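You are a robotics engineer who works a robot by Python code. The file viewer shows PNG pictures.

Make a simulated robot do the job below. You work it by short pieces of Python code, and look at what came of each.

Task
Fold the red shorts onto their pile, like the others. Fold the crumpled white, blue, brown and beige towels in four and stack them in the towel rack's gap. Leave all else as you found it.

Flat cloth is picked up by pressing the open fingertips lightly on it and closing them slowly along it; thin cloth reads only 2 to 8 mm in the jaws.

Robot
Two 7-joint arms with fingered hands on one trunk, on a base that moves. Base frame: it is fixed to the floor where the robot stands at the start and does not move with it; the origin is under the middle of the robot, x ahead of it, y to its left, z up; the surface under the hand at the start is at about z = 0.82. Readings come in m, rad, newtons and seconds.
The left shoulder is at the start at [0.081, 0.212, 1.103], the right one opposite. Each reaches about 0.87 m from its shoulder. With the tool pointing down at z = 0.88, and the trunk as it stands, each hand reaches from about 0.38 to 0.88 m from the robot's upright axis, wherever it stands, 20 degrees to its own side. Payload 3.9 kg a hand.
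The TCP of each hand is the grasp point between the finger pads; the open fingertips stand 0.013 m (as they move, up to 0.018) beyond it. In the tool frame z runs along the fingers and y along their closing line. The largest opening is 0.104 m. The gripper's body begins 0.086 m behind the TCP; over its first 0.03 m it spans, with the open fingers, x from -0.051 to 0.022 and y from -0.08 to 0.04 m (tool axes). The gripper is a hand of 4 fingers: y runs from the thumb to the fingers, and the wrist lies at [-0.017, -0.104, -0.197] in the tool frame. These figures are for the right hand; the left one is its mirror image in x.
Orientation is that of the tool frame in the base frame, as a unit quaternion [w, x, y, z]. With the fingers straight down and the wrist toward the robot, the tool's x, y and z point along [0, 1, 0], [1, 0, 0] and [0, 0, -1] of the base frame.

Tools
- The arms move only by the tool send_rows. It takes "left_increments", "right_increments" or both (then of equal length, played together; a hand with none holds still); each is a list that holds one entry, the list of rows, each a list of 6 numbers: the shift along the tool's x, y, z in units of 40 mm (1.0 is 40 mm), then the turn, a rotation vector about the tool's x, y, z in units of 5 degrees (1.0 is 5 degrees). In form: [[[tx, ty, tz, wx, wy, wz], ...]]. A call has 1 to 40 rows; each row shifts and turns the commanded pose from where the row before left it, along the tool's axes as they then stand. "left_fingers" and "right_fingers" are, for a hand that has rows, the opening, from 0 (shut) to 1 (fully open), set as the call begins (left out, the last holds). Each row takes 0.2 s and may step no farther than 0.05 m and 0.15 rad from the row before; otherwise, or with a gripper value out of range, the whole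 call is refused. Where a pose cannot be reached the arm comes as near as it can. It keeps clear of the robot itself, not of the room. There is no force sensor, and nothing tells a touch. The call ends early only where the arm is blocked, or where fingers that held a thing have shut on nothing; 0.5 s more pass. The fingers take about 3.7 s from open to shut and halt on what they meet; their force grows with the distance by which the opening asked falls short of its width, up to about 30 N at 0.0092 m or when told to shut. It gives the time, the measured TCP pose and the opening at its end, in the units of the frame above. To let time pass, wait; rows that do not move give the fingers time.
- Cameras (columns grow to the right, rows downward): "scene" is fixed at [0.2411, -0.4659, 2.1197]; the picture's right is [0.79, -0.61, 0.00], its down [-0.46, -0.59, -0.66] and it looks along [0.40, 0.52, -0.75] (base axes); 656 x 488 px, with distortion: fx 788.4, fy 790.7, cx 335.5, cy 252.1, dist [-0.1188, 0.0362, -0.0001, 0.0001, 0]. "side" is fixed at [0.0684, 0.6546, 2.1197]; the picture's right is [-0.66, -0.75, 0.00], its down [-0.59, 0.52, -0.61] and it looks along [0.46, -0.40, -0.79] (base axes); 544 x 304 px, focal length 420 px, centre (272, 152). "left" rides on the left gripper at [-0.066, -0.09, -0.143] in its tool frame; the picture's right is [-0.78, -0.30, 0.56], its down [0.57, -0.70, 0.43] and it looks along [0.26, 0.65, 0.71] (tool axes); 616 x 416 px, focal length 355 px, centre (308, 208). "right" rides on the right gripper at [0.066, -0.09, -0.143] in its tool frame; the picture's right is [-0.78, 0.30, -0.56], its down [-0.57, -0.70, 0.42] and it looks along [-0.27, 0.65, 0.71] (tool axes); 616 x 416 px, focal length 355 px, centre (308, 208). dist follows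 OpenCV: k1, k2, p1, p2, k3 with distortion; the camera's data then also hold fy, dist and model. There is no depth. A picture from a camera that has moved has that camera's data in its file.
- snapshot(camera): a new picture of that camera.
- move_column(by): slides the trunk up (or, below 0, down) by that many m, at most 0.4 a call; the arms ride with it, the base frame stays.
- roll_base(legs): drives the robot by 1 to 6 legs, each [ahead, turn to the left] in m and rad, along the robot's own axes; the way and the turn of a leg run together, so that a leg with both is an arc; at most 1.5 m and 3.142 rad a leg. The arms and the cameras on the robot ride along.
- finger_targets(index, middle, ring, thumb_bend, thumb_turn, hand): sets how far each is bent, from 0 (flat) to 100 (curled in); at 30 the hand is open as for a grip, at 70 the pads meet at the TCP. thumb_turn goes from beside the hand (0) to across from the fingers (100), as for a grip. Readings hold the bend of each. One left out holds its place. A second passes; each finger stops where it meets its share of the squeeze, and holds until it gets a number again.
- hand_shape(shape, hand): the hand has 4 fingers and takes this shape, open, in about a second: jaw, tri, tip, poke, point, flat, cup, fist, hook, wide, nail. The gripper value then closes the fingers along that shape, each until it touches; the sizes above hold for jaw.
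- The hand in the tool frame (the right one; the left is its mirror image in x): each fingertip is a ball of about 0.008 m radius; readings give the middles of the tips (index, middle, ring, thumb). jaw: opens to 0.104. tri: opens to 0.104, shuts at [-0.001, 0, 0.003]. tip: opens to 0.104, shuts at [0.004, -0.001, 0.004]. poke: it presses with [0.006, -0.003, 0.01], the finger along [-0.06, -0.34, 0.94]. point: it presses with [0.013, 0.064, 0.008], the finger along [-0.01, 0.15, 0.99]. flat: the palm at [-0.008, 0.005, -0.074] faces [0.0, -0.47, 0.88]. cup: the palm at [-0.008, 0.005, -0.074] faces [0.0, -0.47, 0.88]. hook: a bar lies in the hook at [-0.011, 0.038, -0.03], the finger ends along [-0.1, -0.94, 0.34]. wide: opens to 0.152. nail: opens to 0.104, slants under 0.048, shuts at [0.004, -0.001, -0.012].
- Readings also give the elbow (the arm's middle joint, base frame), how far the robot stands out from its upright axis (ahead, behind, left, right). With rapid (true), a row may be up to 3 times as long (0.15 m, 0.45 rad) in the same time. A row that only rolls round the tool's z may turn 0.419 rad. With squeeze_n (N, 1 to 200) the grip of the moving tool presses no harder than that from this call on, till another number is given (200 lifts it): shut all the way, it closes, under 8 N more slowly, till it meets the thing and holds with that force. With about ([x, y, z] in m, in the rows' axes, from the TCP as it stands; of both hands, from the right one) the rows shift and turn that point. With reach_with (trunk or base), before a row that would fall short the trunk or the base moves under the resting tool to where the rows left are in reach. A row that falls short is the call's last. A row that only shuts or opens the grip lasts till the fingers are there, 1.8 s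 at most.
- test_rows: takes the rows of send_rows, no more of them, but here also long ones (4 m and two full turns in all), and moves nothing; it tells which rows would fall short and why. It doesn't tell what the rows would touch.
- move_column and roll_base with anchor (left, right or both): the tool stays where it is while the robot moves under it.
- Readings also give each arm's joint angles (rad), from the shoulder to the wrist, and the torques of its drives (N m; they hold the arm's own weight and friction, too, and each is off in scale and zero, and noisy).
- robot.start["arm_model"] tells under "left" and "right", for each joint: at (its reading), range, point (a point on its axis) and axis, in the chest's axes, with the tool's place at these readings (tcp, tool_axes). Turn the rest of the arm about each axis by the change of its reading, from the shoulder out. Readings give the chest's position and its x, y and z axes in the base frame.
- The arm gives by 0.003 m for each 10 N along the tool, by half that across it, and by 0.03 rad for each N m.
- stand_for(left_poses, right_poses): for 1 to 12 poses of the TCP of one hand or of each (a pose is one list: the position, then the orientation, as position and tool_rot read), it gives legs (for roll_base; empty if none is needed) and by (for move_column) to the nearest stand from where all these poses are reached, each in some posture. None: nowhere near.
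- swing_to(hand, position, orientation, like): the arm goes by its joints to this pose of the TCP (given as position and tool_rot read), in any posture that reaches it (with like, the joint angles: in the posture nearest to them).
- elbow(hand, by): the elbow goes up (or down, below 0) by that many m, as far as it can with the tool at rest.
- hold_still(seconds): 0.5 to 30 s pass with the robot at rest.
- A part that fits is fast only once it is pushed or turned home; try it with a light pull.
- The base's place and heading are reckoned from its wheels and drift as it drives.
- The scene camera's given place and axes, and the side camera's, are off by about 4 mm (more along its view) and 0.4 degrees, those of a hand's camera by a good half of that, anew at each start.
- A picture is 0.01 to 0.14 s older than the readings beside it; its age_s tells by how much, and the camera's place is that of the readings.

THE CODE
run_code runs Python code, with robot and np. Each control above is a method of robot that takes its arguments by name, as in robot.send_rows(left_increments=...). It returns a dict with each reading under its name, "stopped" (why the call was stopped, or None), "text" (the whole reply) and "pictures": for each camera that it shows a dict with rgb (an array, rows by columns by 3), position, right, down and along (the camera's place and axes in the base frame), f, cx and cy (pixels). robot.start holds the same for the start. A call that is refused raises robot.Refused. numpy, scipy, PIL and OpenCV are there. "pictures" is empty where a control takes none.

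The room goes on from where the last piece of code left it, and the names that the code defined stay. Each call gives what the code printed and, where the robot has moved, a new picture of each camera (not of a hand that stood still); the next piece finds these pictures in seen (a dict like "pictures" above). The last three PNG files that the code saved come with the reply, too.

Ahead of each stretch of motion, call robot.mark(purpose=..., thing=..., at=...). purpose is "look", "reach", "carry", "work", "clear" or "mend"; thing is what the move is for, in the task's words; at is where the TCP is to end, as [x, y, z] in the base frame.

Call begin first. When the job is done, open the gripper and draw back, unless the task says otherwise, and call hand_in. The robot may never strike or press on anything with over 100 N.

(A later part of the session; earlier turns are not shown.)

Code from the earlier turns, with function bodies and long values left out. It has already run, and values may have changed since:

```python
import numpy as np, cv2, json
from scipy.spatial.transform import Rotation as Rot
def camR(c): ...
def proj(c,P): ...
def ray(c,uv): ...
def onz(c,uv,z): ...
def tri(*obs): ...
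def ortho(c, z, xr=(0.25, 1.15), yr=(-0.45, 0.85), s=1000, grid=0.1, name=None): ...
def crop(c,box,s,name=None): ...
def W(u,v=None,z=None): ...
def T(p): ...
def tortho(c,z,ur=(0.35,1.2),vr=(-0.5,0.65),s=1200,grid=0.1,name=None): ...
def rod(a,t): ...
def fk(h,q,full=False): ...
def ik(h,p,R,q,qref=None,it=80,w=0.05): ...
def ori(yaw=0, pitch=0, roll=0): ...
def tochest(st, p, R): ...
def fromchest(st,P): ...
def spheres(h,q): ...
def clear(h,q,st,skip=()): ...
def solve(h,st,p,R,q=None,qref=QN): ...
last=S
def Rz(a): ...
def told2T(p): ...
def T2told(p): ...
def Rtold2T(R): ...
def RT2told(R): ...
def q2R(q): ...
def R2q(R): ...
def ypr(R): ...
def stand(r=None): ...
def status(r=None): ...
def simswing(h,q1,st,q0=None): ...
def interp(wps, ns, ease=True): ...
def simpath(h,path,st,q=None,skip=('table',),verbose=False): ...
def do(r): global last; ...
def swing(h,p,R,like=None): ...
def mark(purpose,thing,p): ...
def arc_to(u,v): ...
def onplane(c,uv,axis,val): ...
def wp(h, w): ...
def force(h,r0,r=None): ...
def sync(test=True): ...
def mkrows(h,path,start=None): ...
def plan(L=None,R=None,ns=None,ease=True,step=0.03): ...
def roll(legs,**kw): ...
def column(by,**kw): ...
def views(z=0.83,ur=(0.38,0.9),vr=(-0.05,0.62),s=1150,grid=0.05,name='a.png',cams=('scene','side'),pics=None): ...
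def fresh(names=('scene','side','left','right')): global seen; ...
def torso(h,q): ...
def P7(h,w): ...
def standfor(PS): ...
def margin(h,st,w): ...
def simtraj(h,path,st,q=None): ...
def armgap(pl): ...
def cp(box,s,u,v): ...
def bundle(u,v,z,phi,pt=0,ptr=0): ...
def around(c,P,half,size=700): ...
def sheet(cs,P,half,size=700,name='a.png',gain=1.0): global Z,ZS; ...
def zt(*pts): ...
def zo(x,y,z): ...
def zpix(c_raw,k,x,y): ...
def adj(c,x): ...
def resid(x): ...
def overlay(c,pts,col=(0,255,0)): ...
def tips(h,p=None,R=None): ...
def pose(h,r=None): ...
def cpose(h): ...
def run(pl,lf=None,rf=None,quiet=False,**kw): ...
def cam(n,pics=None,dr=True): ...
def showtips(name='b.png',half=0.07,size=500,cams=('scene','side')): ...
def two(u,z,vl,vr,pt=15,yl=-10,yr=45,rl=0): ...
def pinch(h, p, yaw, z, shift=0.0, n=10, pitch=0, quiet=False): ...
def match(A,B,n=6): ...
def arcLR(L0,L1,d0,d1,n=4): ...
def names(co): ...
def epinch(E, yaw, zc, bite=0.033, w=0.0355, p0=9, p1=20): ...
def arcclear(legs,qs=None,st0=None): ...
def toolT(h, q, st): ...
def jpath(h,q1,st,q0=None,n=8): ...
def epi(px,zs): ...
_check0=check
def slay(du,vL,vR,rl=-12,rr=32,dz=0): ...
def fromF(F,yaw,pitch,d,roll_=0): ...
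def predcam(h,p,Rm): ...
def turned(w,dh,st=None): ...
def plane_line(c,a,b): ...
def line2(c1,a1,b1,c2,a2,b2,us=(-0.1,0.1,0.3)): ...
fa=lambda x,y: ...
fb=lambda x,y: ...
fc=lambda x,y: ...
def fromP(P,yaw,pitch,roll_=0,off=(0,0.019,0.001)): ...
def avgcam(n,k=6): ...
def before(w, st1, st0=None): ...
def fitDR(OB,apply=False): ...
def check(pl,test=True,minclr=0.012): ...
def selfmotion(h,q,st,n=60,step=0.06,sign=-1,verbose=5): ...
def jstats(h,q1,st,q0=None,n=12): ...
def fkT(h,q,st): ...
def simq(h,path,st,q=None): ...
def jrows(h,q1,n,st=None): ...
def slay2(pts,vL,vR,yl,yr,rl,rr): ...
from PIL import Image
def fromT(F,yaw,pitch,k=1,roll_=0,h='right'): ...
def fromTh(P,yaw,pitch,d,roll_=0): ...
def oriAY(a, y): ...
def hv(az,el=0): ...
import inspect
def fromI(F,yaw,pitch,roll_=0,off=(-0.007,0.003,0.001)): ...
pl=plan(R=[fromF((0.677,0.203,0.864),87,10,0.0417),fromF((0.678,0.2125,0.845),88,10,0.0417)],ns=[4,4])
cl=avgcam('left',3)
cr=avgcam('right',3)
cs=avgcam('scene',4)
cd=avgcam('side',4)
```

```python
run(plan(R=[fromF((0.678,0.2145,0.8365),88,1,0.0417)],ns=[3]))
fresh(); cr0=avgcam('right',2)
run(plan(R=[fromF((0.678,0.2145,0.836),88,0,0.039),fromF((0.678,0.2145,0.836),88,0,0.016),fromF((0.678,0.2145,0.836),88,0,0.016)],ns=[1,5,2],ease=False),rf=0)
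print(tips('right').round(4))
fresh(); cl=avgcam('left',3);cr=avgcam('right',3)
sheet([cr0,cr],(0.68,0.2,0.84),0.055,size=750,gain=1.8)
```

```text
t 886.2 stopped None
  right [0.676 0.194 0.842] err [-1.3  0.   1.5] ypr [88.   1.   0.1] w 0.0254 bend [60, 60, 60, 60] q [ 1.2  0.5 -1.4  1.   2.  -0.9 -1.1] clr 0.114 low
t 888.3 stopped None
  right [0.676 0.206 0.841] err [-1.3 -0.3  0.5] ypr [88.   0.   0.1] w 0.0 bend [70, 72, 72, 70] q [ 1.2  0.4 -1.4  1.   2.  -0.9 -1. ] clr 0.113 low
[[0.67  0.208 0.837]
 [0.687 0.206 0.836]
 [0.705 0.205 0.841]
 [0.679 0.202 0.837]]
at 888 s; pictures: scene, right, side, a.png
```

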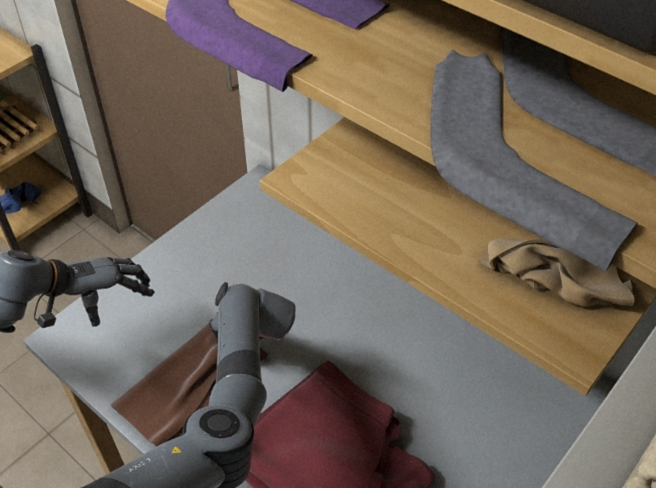

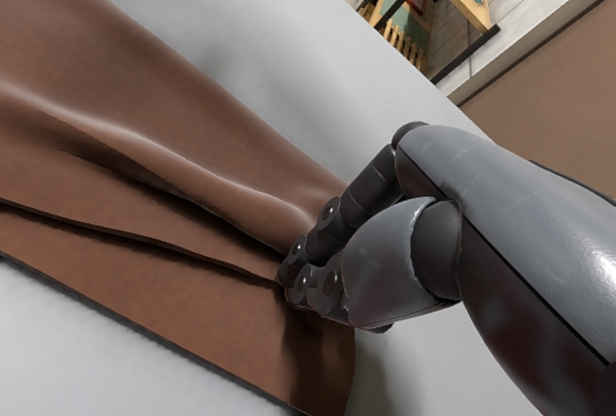

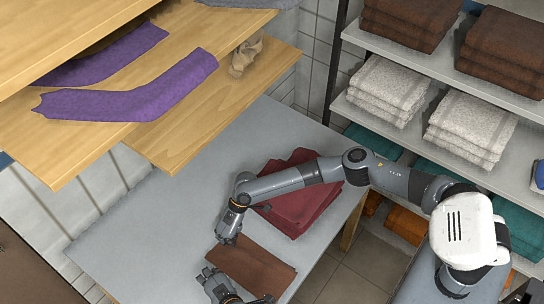

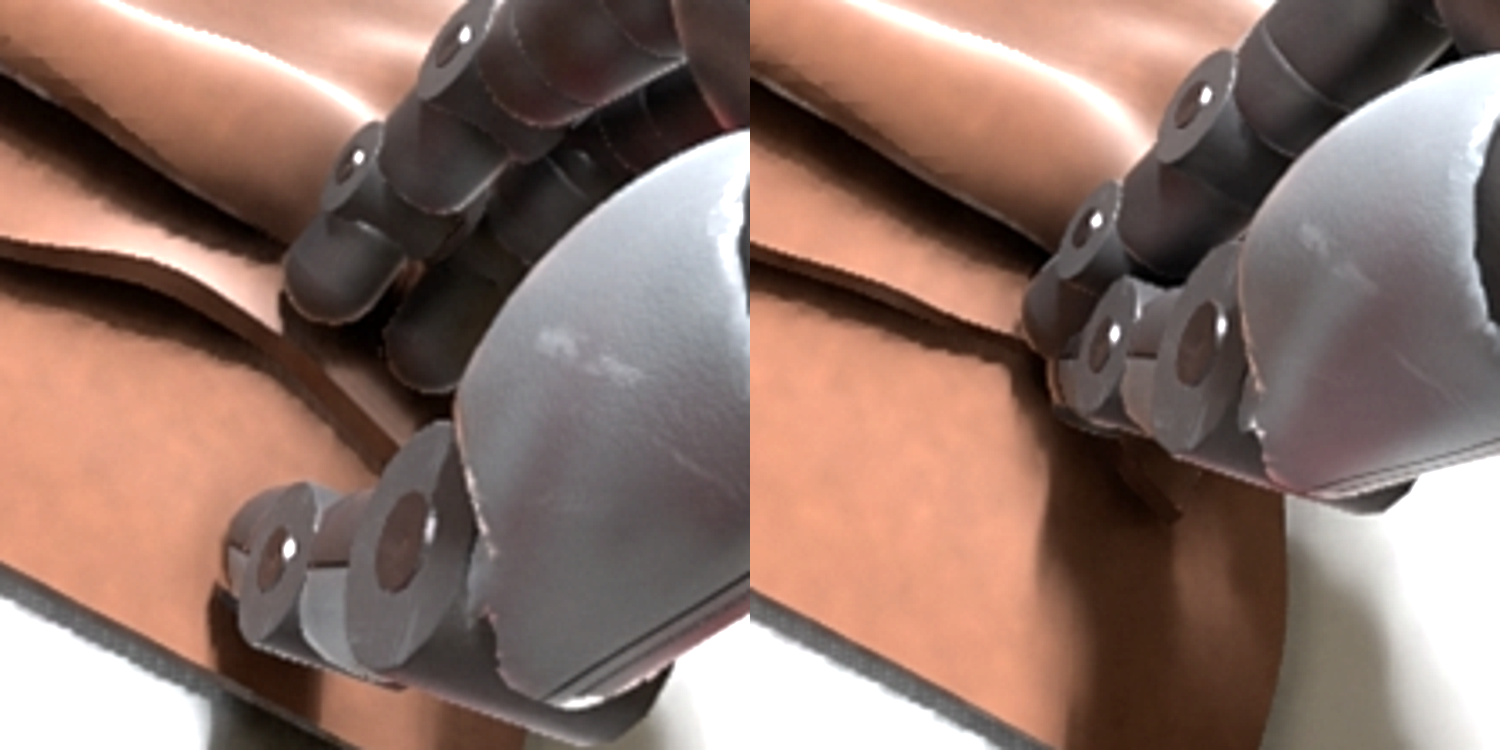

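```python
print(last['right_fingertips'])
mark('work','brown towel',(0.695,0.17,0.845))
run(plan(R=[(0.679,0.203,0.844,88,0,0),(0.686,0.188,0.846,88,0,0)],ns=[2,3]))
print(tips('right').round(4))
fresh(); cl=avgcam('left',3);cr=avgcam('right',3)
sheet([cl,cr],(0.68,0.2,0.84),0.065,size=750,gain=1.8)
```

```text
[[0.0068, 0.0012, 0.0038], [-0.0104, 0.0003, 0.0044], [-0.0288, 0.0, -0.0005], [-0.0026, -0.0037, 0.0035]]
t 889.8 stopped None
  right [0.685 0.188 0.846] err [-1.1  0.2  0.1] ypr [88.   0.   0.2] w 0.0 bend [70, 72, 72, 70] q [ 1.2  0.4 -1.3  1.   2.  -0.9 -1.1] clr 0.103 low
[[0.678 0.19  0.842]
 [0.696 0.189 0.842]
 [0.714 0.187 0.847]
 [0.687 0.184 0.843]]
at 891 s; pictures: scene, right, side, a.png
```

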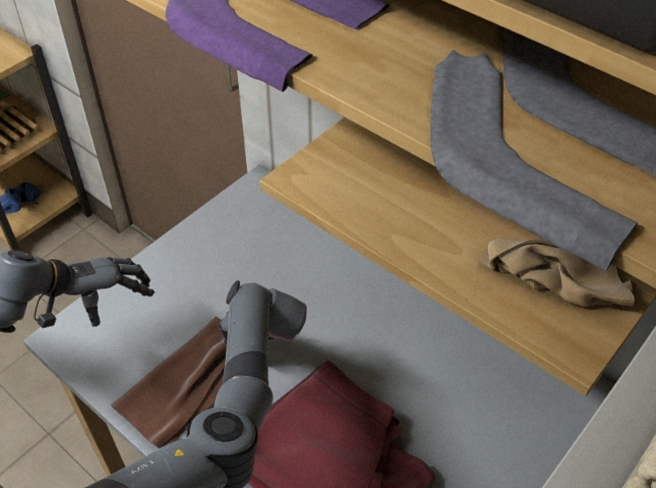

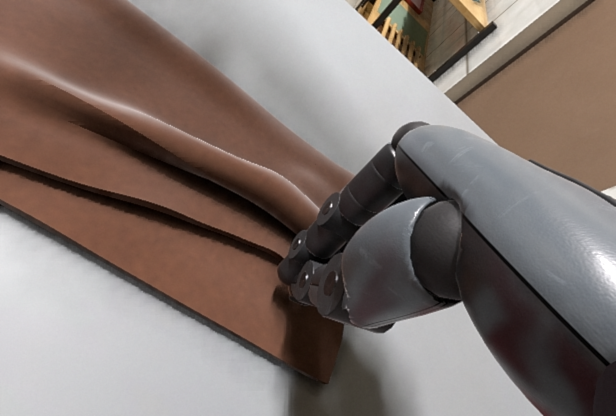

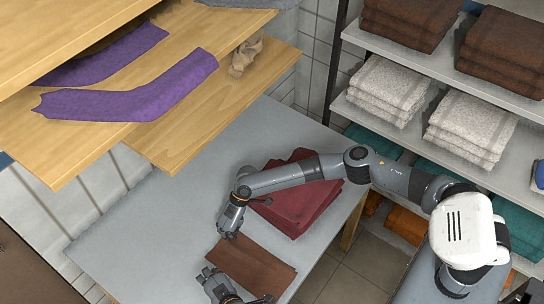

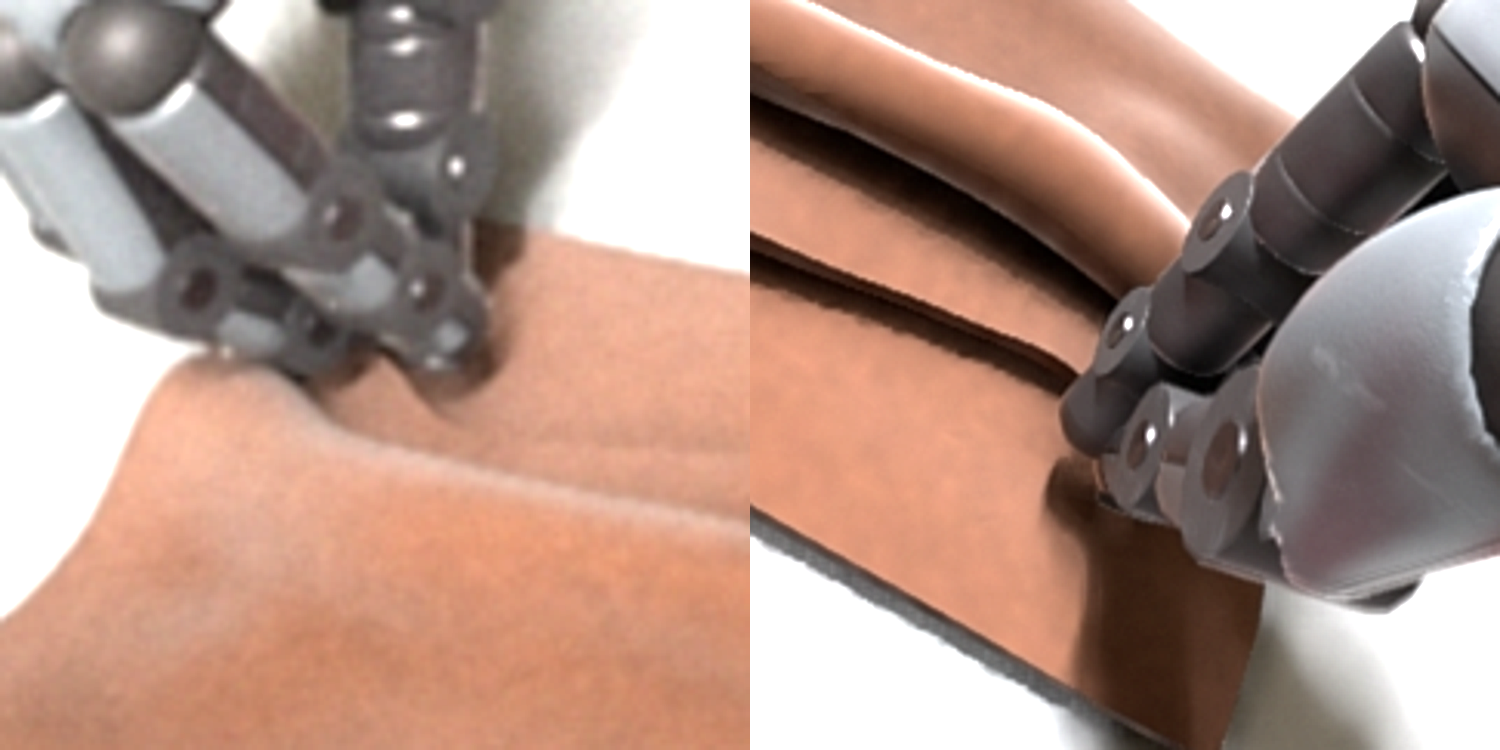

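```python
mark('mend','brown towel',(0.645,0.2,0.839))
d=0.0565
pl=plan(R=[(0.668,0.184,0.858,92,3,0),fromF((0.646,0.203,0.853),98,4,d),fromF((0.644,0.212,0.846),99,2,d),fromF((0.642,0.228,0.844),99,1,d),fromF((0.642,0.229,0.8345),99,0,d)],ns=[3,4,2,3,2])
if check(pl): run(pl,rf=0.39)
print(tips('right').round(4))
fresh(); cl=avgcam('left',3);cr=avgcam('right',3)
sheet([cl,cr],(0.655,0.2,0.84),0.065,size=750,gain=1.8)
```

```text
right 14 rows; max step 0.009 0.034 [ 1.19  0.46 -1.35  1.07  1.98 -0.95 -1.17] err 0.0002 clr 0.104 ('low', 14, 0)
arm gap 0.148 11 [20, 20]
every row is in reach
t 895.4 stopped None
  right [0.646 0.202 0.839] err [-0.7  0.4  0.8] ypr [99.   0.4  0.2] w 0.041 bend [55, 55, 54, 54] q [ 1.2  0.5 -1.3  1.1  2.  -1.  -1.2] clr 0.123 low
[[0.632 0.228 0.835]
 [0.652 0.231 0.836]
 [0.672 0.235 0.838]
 [0.65  0.173 0.837]]
at 895 s; pictures: scene, right, side, a.png
```

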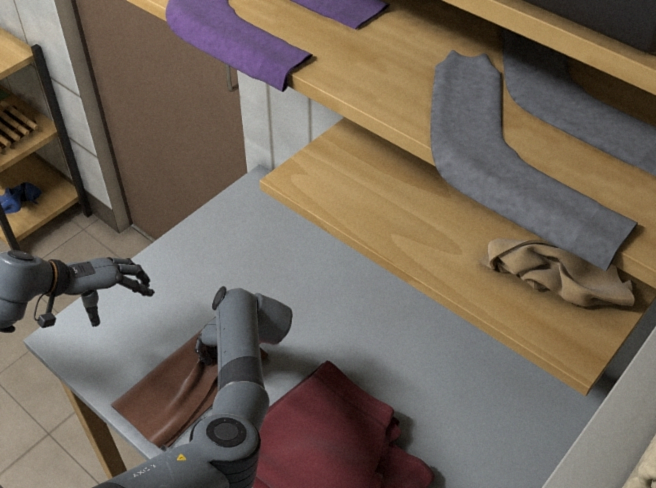

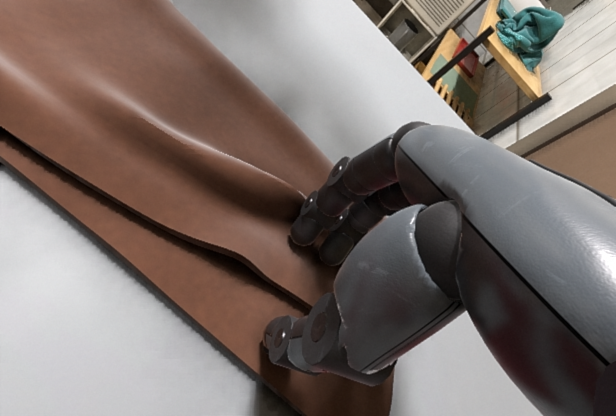

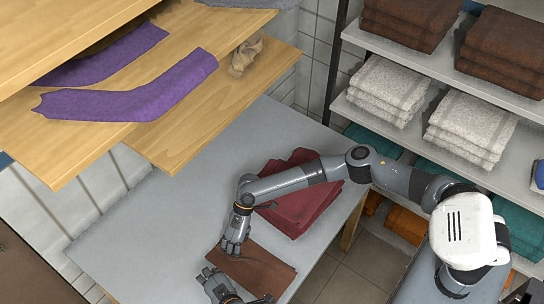

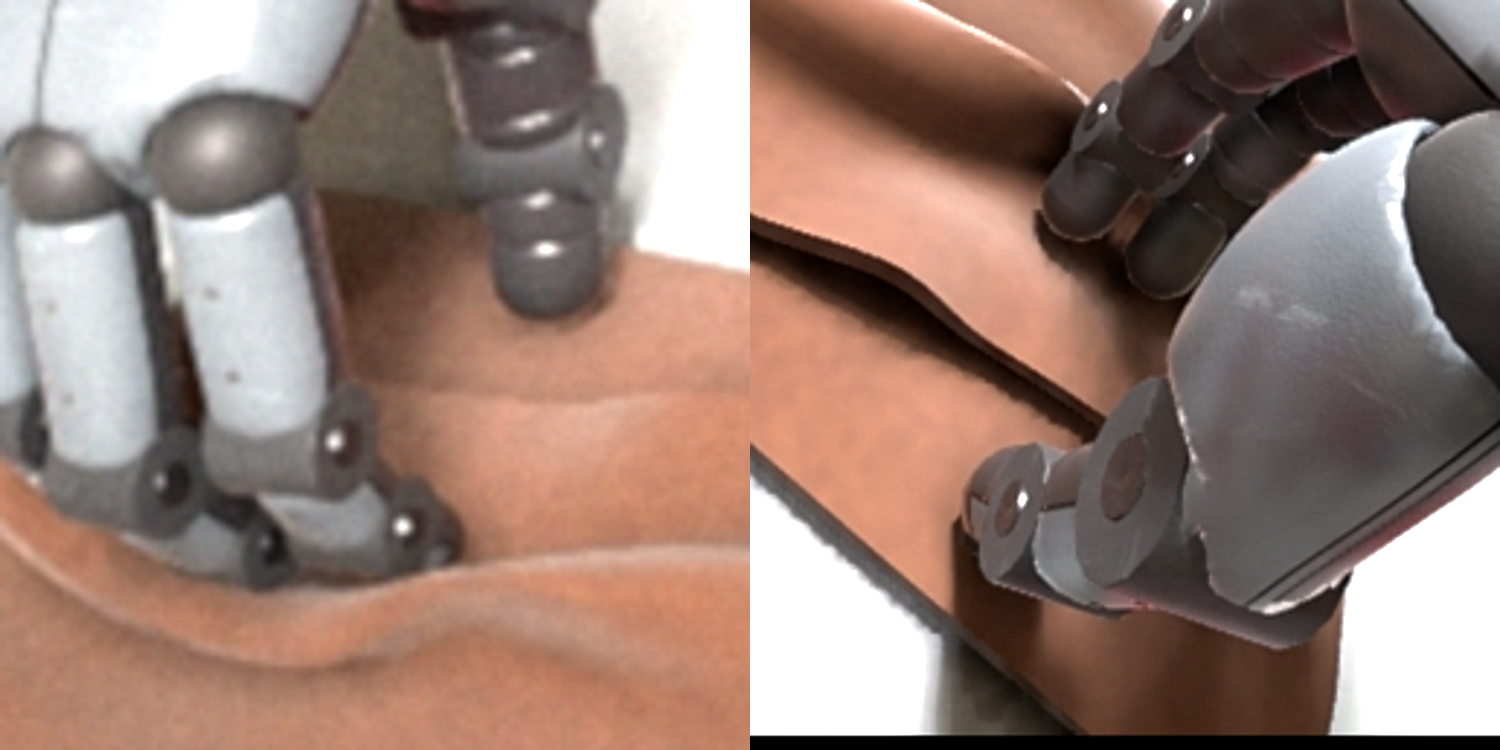

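```python
F=(0.642,0.229,0.8337)
run(plan(R=[fromF(F,99,0,0.0535),fromF(F,99,0,0.036),fromF(F,99,0,0.016),fromF(F,99,0,0.016)],ns=[1,4,3,2],ease=False),rf=0)
print(tips('right').round(4),last['right_fingertips'])
fresh(); cl=avgcam('left',3);cr=avgcam('right',3)
sheet([cl,cr],(0.655,0.21,0.84),0.065,size=750,gain=1.8)
```

```text
t 897.9 stopped None
  right [0.642 0.221 0.839] err [-0.8  0.3  1.6] ypr [99.   0.1 -0.1] w 0.0 bend [70, 71, 72, 70] q [ 1.2  0.4 -1.4  1.1  2.  -0.9 -1.1] clr 0.126 low
[[0.635 0.225 0.835]
 [0.653 0.227 0.835]
 [0.671 0.226 0.84 ]
 [0.645 0.21  0.836]] [[0.0068, 0.0045, 0.0047], [-0.0109, 0.0035, 0.0044], [-0.0288, -0.0004, -0.0004], [-0.0008, -0.0112, 0.0035]]
at 898 s; pictures: scene, right, side, a.png
```

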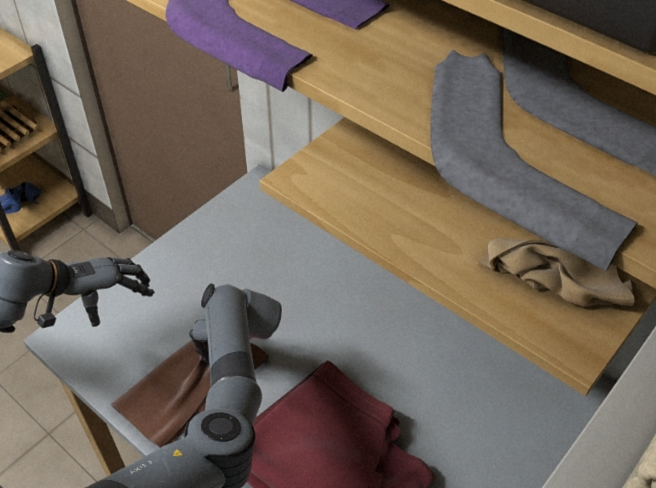

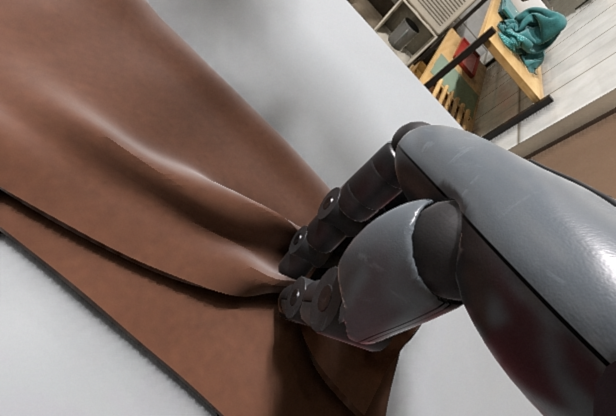

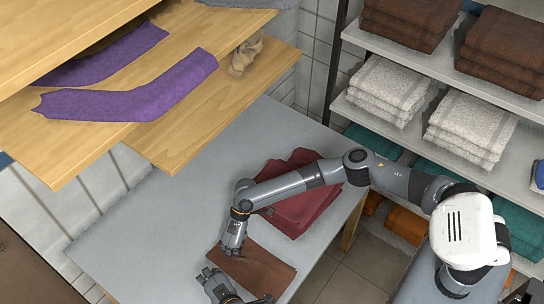

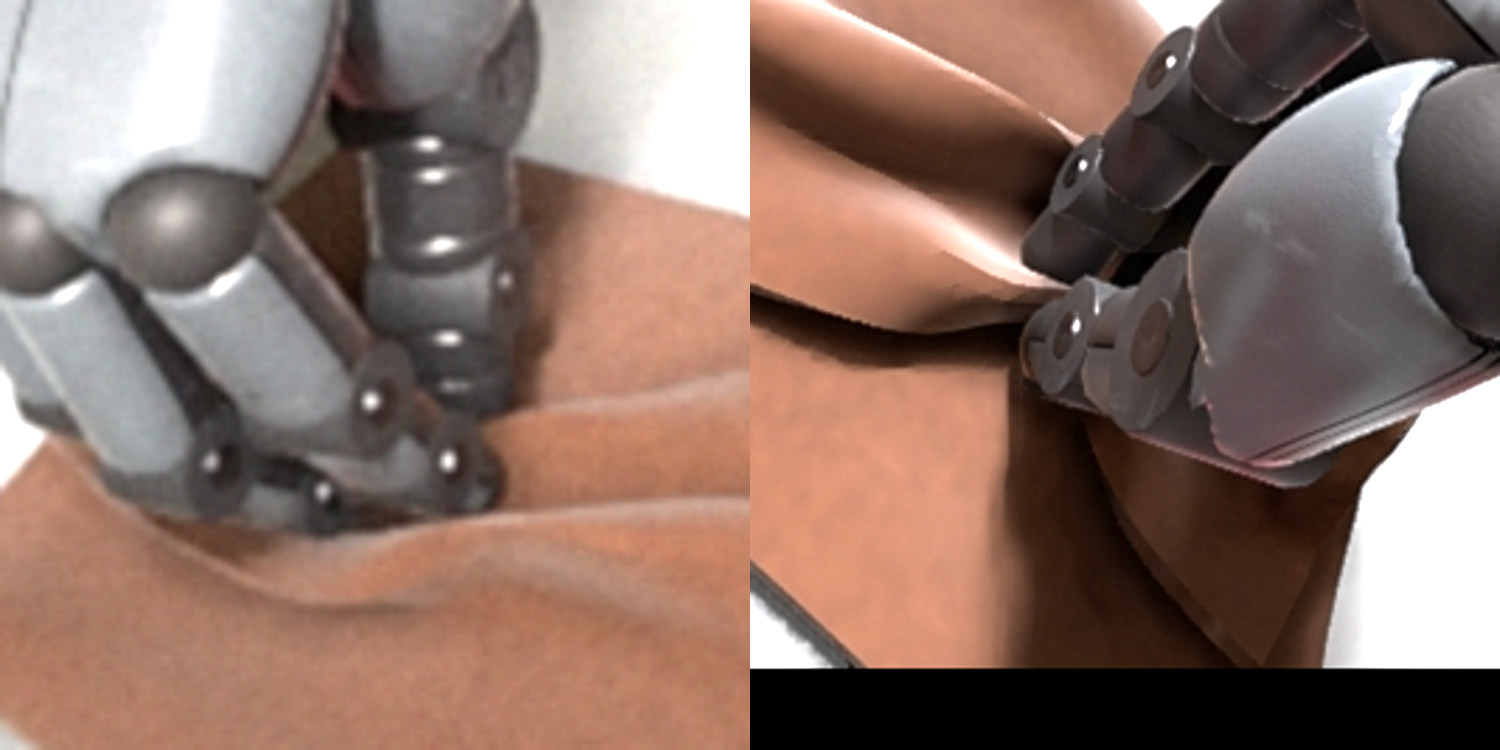

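```python
print('A',zo(1265,662,0.836))
mark('work','brown towel',(0.657,0.186,0.845))
pl=plan(R=[(0.644,0.218,0.852,98,0,0),(0.657,0.185,0.853,90,0,0),(0.657,0.186,0.843,90,0,0)],ns=[2,5,2])
if check(pl): run(pl)
fresh(); cl=avgcam('left',3);cr=avgcam('right',3)
im=np.vstack([np.array(Image.fromarray(c['rgb']).resize((1232,832),Image.BICUBIC)) for c in (cl,cr)])
Image.fromarray(np.clip(im*1.3,0,255).astype(np.uint8)).save('b.png')
views(z=0.833,ur=(0.36,0.80),vr=(0.02,0.46),s=1500,name='a.png')
```

```text
A [0.703 0.188 0.836]
right 9 rows; max step 0.010 0.038 [ 1.19  0.54 -1.38  1.16  1.95 -0.84 -1.  ] err 0.0002 clr 0.119 ('low', 15, 1)
arm gap 0.131 1 [20, 20]
every row is in reach
t 900.2 stopped None
  right [0.656 0.185 0.843] err [-0.7 -0.8 -0.1] ypr [90.1  0.4  0.1] w 0.0 bend [70, 71, 72, 70] q [ 1.2  0.5 -1.4  1.2  2.  -0.8 -1. ] clr 0.125 low
at 900 s; pictures: scene, right, side, b.png, a.png
```

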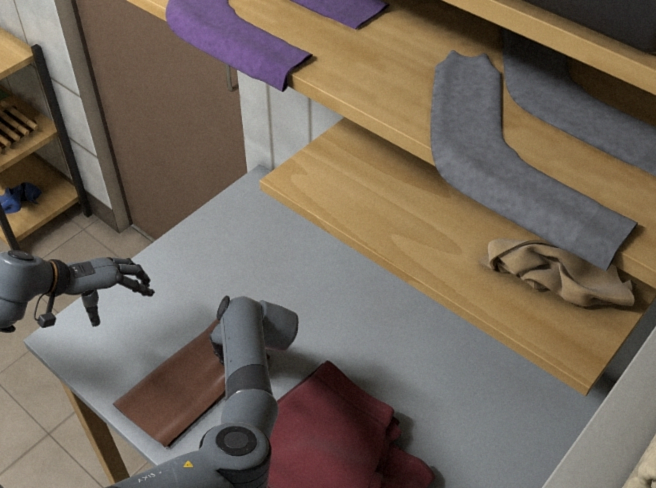

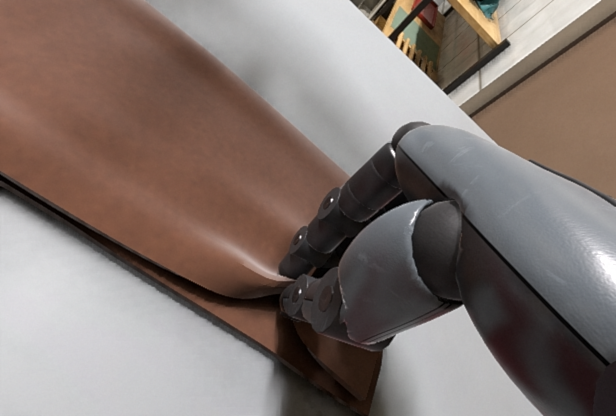

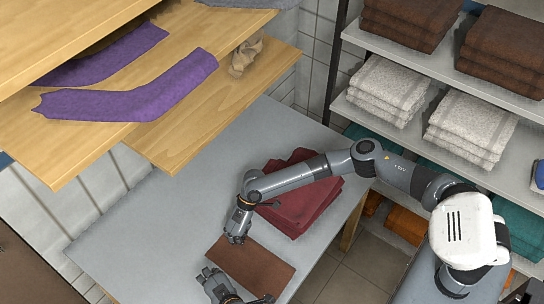

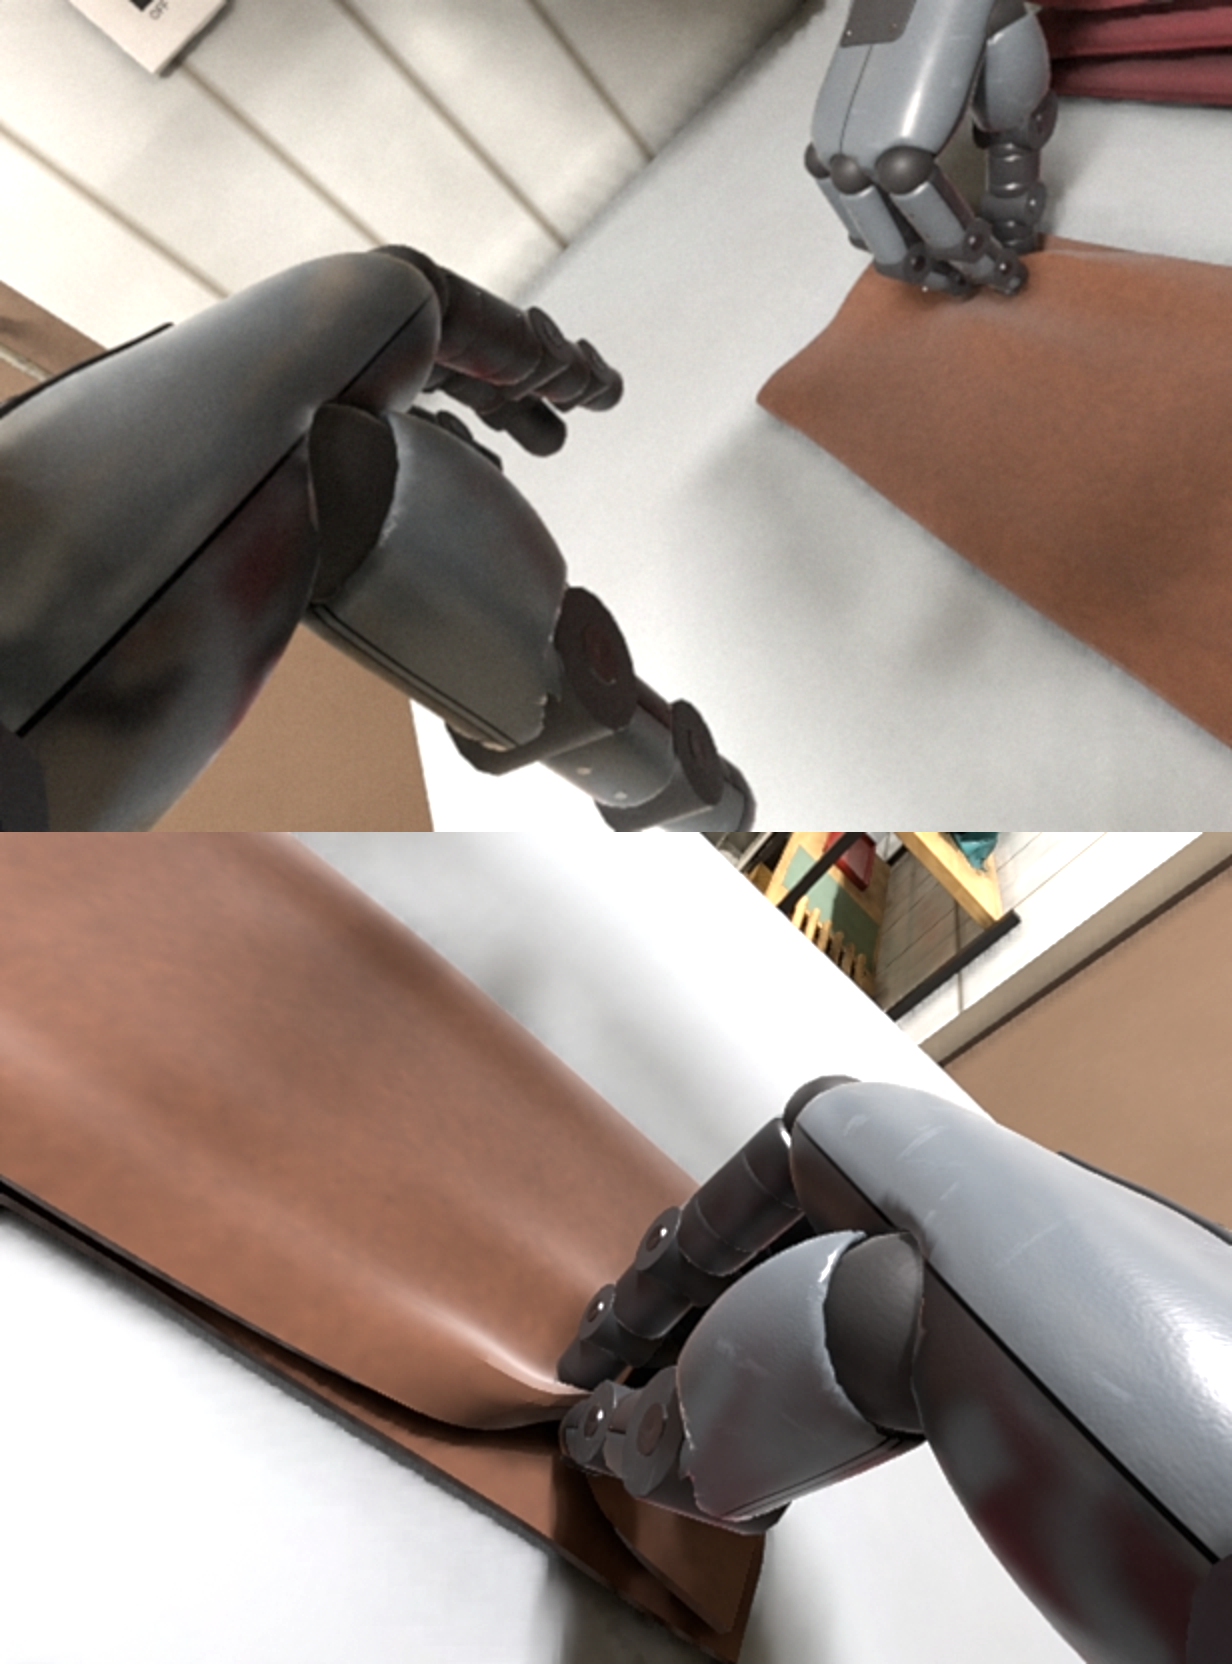

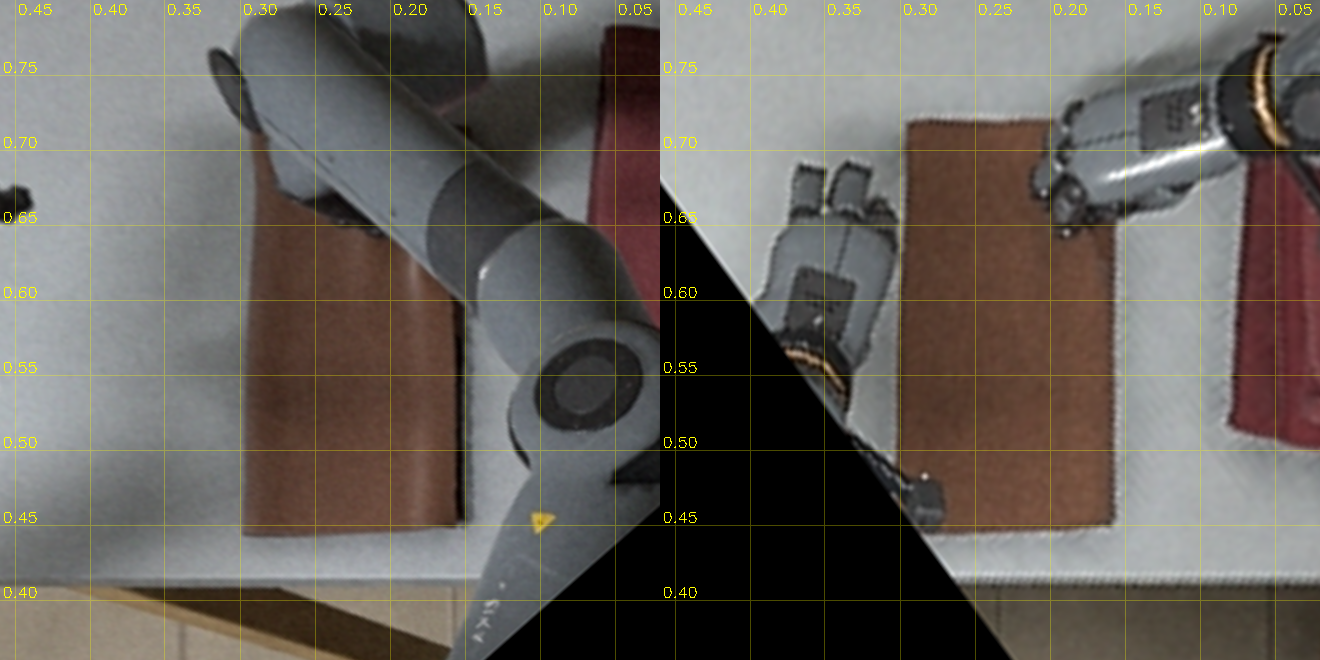

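```python
def flipR(s,th,yaw=22,p=55): return Rot.from_euler('y',th,degrees=True).as_matrix()@ori(s*yaw,p,0)
def flipW(s,u,v,z,th,yaw=22,p=55): return (u,v,z)+tuple(float(x) for x in ypr(flipR(s,th,yaw,p)))
print(np.round(flipW(1,0.62,0.19,0.86,65),2))
def seq(s,vF,vP):
    y=22*s
    return [fromF((0.50,vF,0.90),y,45,0.11),fromF((0.477,vF,0.836),y,55,0.11),fromF((0.419,vF,0.836),y,55,0.11),
      fromTh((0.378,vP-s*0.018,0.773),y,57,0.097),fromTh((0.398,vP-s*0.012,0.796),y,59,0.074),fromTh((0.406,vP,0.842),y,56,0.02),
      flipW(s,0.45,vP,0.905,10),flipW(s,0.53,vP,0.93,35),flipW(s,0.59,vP,0.905,55),flipW(s,0.625,vP,0.862,65)]
st0=stand()
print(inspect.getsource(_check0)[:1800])
for bu in (0.0,-0.025,-0.05):
  for cz in (1.247,1.29):
    st=(bu,st0[1],st0[2],cz)
    for h,s,vF,vP in (('right',1,0.185,0.186),('left',-1,0.268,0.267)):
        q=np.array([0.6,1.2,-1.2,2.4,0.2,-1.1,1.5]) if h=='right' else np.array(last['left_joint angles'])
        ws=seq(s,vF,vP); out=[]
        for i,w in enumerate(ws):
            path=[wp(h,w)]*3 if i==0 else interp([wp(h,ws[i-1]),wp(h,w)],[4],False)
            q,e,wc=simpath(h,path,st,q)
            if i in (2,3,9): out.append((q.round(1).tolist(),float(e)))
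        print(bu,cz,h,out)
```

```text
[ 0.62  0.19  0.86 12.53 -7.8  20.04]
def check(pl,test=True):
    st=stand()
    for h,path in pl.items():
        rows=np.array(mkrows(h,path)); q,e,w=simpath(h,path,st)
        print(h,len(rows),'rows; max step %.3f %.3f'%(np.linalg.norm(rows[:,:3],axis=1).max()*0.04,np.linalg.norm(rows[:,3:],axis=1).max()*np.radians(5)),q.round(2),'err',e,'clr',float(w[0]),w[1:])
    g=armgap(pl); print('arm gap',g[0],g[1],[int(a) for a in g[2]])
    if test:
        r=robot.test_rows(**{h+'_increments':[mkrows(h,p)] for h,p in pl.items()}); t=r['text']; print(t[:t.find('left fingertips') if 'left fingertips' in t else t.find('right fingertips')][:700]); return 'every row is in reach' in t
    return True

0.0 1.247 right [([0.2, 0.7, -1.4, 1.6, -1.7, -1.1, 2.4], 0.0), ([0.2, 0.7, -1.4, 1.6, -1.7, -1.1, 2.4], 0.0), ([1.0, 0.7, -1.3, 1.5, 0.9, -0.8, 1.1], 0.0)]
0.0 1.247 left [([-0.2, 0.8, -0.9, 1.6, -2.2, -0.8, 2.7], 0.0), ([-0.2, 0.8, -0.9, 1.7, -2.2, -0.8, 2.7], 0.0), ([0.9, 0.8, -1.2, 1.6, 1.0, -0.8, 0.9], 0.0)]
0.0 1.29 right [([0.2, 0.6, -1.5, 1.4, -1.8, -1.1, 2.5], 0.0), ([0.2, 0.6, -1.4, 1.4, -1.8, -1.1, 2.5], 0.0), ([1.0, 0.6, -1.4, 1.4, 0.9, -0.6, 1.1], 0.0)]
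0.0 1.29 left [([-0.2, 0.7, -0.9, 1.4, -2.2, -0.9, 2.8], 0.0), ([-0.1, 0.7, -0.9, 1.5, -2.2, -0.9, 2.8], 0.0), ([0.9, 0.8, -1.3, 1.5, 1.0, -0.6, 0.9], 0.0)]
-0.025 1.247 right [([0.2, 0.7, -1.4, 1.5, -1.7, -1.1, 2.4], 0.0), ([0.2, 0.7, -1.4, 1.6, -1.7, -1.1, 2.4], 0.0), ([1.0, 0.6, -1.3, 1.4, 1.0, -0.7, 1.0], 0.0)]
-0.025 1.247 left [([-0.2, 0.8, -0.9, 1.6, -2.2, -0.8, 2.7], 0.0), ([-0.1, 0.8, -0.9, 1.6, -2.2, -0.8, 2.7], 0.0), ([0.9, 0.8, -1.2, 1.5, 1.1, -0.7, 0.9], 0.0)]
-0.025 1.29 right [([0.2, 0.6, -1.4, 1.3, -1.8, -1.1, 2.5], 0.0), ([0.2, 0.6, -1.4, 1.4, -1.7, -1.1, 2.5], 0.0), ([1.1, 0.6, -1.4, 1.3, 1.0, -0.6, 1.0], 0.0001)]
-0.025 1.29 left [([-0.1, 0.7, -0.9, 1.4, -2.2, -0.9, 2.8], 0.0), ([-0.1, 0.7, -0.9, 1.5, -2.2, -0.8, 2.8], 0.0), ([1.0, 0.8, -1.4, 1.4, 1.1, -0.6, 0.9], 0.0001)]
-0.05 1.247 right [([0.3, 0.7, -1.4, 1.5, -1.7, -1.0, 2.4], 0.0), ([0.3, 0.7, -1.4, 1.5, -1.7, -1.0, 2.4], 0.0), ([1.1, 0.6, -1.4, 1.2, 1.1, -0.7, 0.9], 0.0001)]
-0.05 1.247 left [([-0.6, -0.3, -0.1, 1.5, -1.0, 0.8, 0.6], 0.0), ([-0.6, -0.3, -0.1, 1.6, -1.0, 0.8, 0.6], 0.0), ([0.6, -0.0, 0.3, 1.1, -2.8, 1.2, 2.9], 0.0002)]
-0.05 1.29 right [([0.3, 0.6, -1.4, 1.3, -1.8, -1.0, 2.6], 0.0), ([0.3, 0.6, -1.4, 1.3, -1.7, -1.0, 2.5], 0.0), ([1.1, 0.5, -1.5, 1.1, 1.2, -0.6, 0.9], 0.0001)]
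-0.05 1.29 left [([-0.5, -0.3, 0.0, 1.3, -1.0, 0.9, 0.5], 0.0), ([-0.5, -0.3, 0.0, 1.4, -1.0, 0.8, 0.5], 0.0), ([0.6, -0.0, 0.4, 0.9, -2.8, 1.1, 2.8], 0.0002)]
at 900 s; pictures: none, as the robot has not moved
```

```python
mark('clear','brown towel',(0.656,0.15,0.885))
F=(0.657,0.1935,0.837)
pl=plan(R=[fromF(F,90,0,0.03),fromF(F,90,-1,0.070),fromF((0.657,0.188,0.858),90,0,0.07),fromF((0.652,0.182,0.90),82,4,0.07)],ns=[3,8,2,3],ease=False)
if check(pl): run(pl,rf=0.52)
mark('reach','brown towel',(0.54,0.17,0.93))
pl=plan(R=[(0.61,0.155,0.925,52,20,0),fromF((0.585,0.180,0.965),22,38,0.11)],L=[(0.555,0.33,0.945,-20,26,0),fromF((0.585,0.275,0.965),-22,38,0.11)],ns=[6,7])
if check(pl):
    run(pl,rf=0.94)
    roll([(-0.088,0)])
fresh()
views(z=0.833,ur=(0.36,0.80),vr=(0.02,0.46),s=1500,name='a.png',cams=('scene','side','left','right'))
```

```text
right 16 rows; max step 0.014 0.062 [ 1.21  0.83 -1.39  1.5   1.96 -0.73 -0.8 ] err 0.0002 clr 0.113 ('low', 15, 13)
arm gap 0.167 0 [20, 20]
every row is in reach
t 903.9 stopped None
  right [0.646 0.147 0.902] err [-1.3 -0.3  0.4] ypr [81.9  4.   0. ] w 0.0546 bend [49, 49, 49, 49] q [ 1.2  0.8 -1.4  1.5  2.  -0.7 -0.8] clr 0.126 low
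left 13 rows; max step 0.009 0.038 [-0.09  0.91 -0.73  2.13 -0.79 -0.48  1.47] err 0.0 clr 0.267 ('low', 20, 0)
right 13 rows; max step 0.012 0.115 [-0.1   0.5  -0.79  2.08 -0.68 -0.57  0.99] err 0.0001 clr 0.136 ('low', 15, 0)
arm gap 0.07 12 [21, 21]
every row is in reach
t 907.0 stopped None
  left [0.542 0.292 0.934] err [-0.6 -0.1 -0.2] ypr [-21.8  38.1  -0.1] w 0.0948 bend [32, 33, 33, 35] q [-0.1  0.9 -0.7  2.1 -0.8 -0.5  1.4] clr 0.289 low
  right [0.542 0.163 0.934] err [-0.6 -0.1  0.2] ypr [22.2 38.  -0.1] w 0.0928 bend [33, 32, 33, 35] q [-0.1  0.5 -0.8  2.1 -0.7 -0.6  1. ] clr 0.284 rack1
t 908.4 stopped None stand [-0.038  0.189 -0.441  1.247] out [0.56, 0.24, 0.52, 0.41]
  left [0.456 0.293 0.935] ypr [-21.8  38.1   0. ] w 0.0948 bend [32.0, 33.0, 33.0, 35.0, 98.0] q [-0.1   0.9  -0.7   2.11 -0.77 -0.46  1.45] clr (np.float64(0.367), 'low', 19)
  right [0.456 0.164 0.935] ypr [22.4 38.  -0.2] w 0.0928 bend [33.0, 32.0, 33.0, 35.0, 98.0] q [-0.12  0.49 -0.78  2.08 -0.67 -0.56  0.97] clr (np.float64(0.284), 'rack1', 5)
at 908 s; pictures: scene, right, left, side, a.png
```

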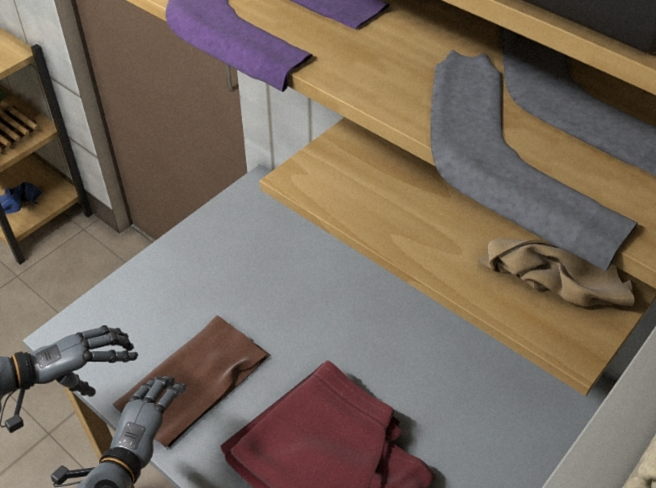

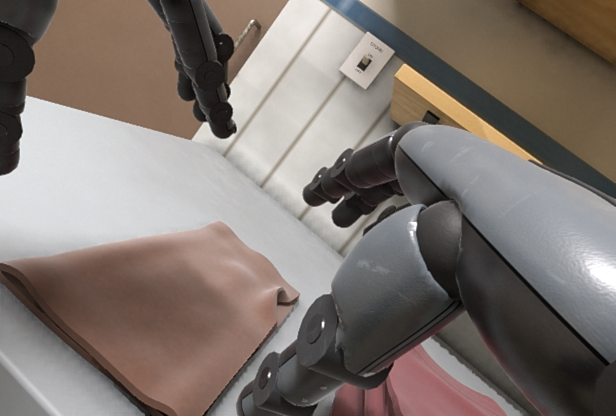

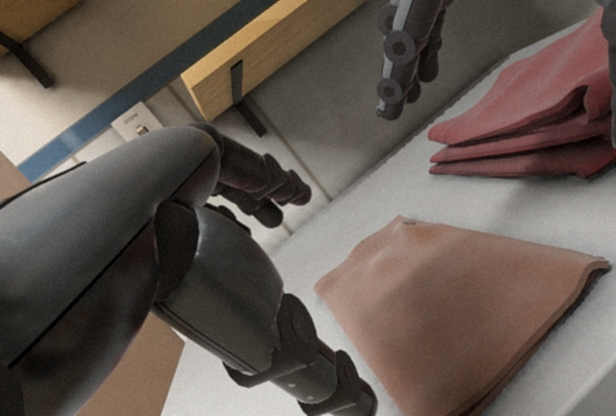

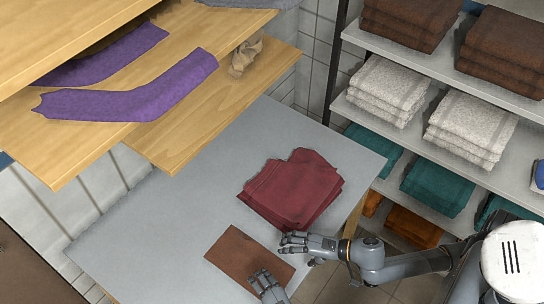

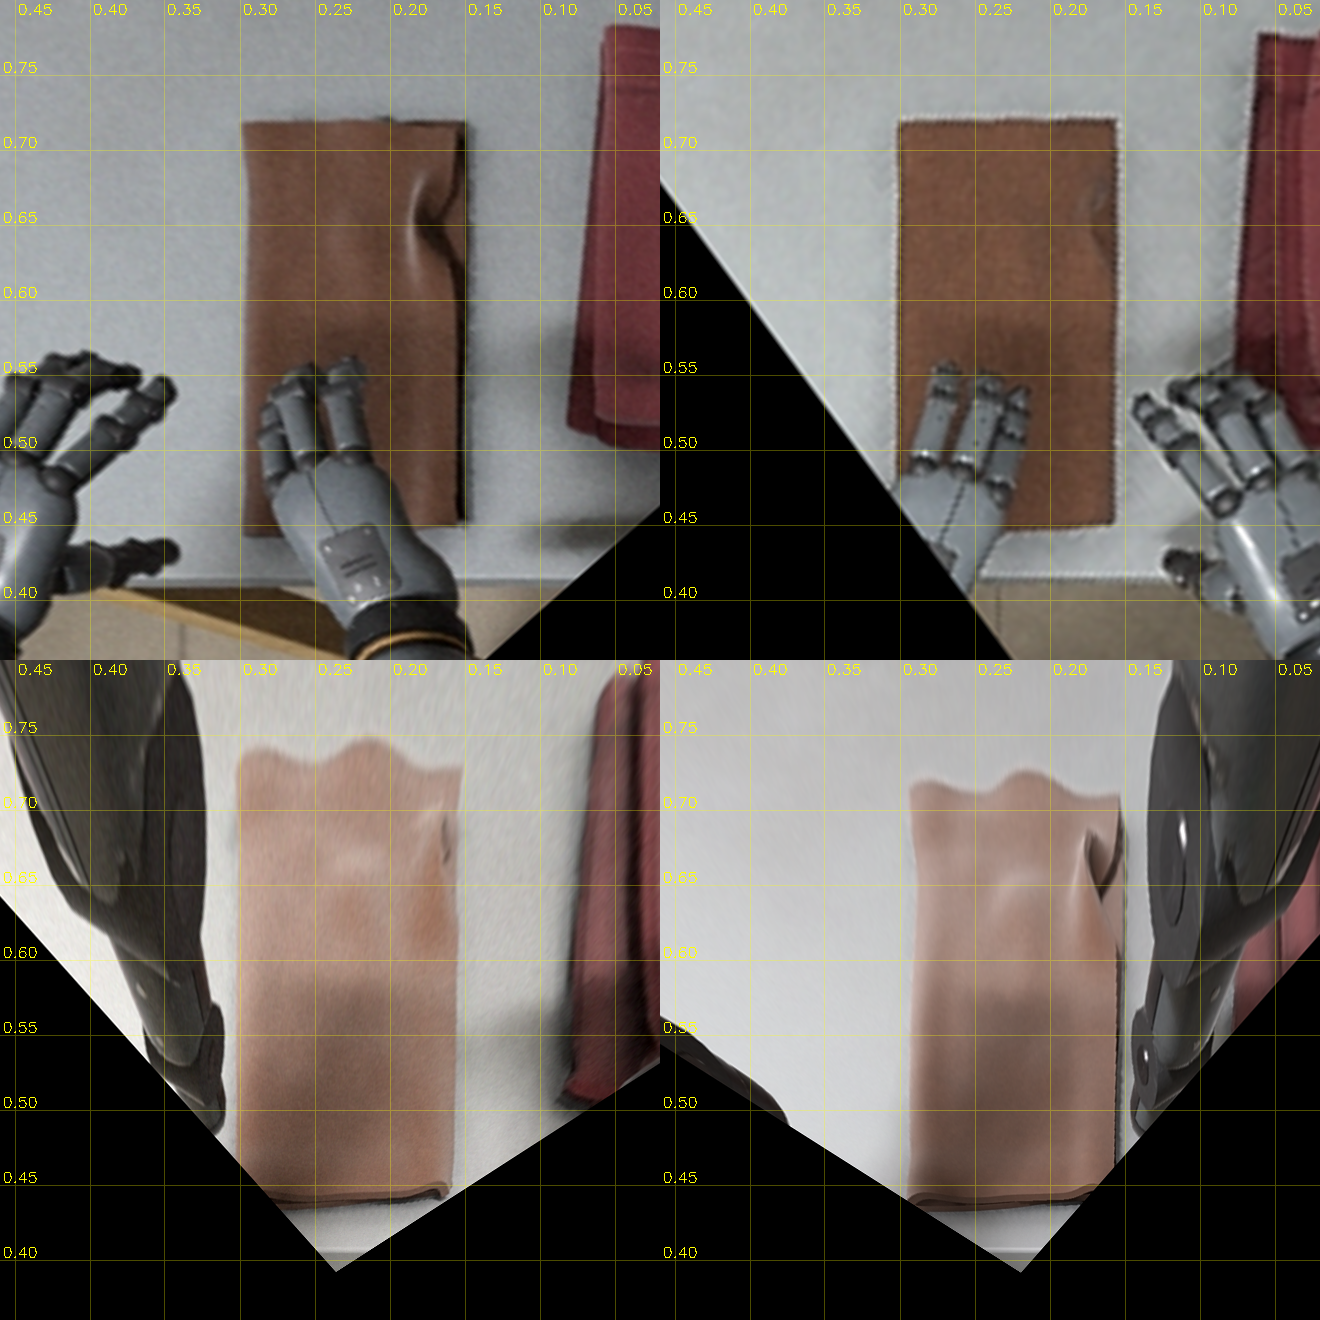

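```python
mark('work','brown towel',(0.39,0.175,0.79))
def dr(s,vF): 
    y=22*s
    return [fromF((0.452,vF,0.925),y,50,0.11),fromF((0.450,vF,0.868),y,55,0.11),fromF((0.477,vF,0.847),y,55,0.11),fromF((0.478,vF,0.836),y,55,0.11)]
pl=plan(R=dr(1,0.187),L=dr(-1,0.270),ns=[5,4,3,2])
if check(pl): run(pl)
print(tips('left').round(3),tips('right').round(3))
fresh(); cl=cam('left');cr=cam('right')
sheet([cl,cr],(0.47,0.228,0.83),0.09,size=750,gain=1.4)
```

```text
left 14 rows; max step 0.017 0.050 [-0.03  0.71 -0.83  1.48 -2.18 -0.68  2.8 ] err 0.0002 clr 0.382 ('low', 19, 0)
right 14 rows; max step 0.017 0.050 [-0.46 -0.37 -0.2   1.39 -0.91  0.61  0.39] err 0.0002 clr 0.293 ('rack1', 5, 0)
arm gap 0.057 7 [21, 21]
every row is in reach
t 913.3 stopped None
  left [0.446 0.284 0.794] err [0.6 0.7 0.4] ypr [-21.8  54.7   0.1] w 0.0948 bend [32, 33, 33, 35] q [-0.4  0.2 -0.5  1.7  0.2  0.4 -0.1] clr 0.459 low
  right [0.445 0.173 0.793] err [-0.5 -0.8 -0.6] ypr [21.3 55.   0.5] w 0.0928 bend [33, 32, 33, 35] q [ 0.1  0.6 -1.1  1.4 -1.9 -0.8  2.5] clr 0.27 rack1
[[0.476 0.259 0.837]
 [0.484 0.281 0.837]
 [0.489 0.304 0.84 ]
 [0.417 0.295 0.746]] [[0.473 0.198 0.836]
 [0.483 0.176 0.837]
 [0.488 0.153 0.838]
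 [0.415 0.162 0.744]]
at 913 s; pictures: scene, right, left, side, a.png
```

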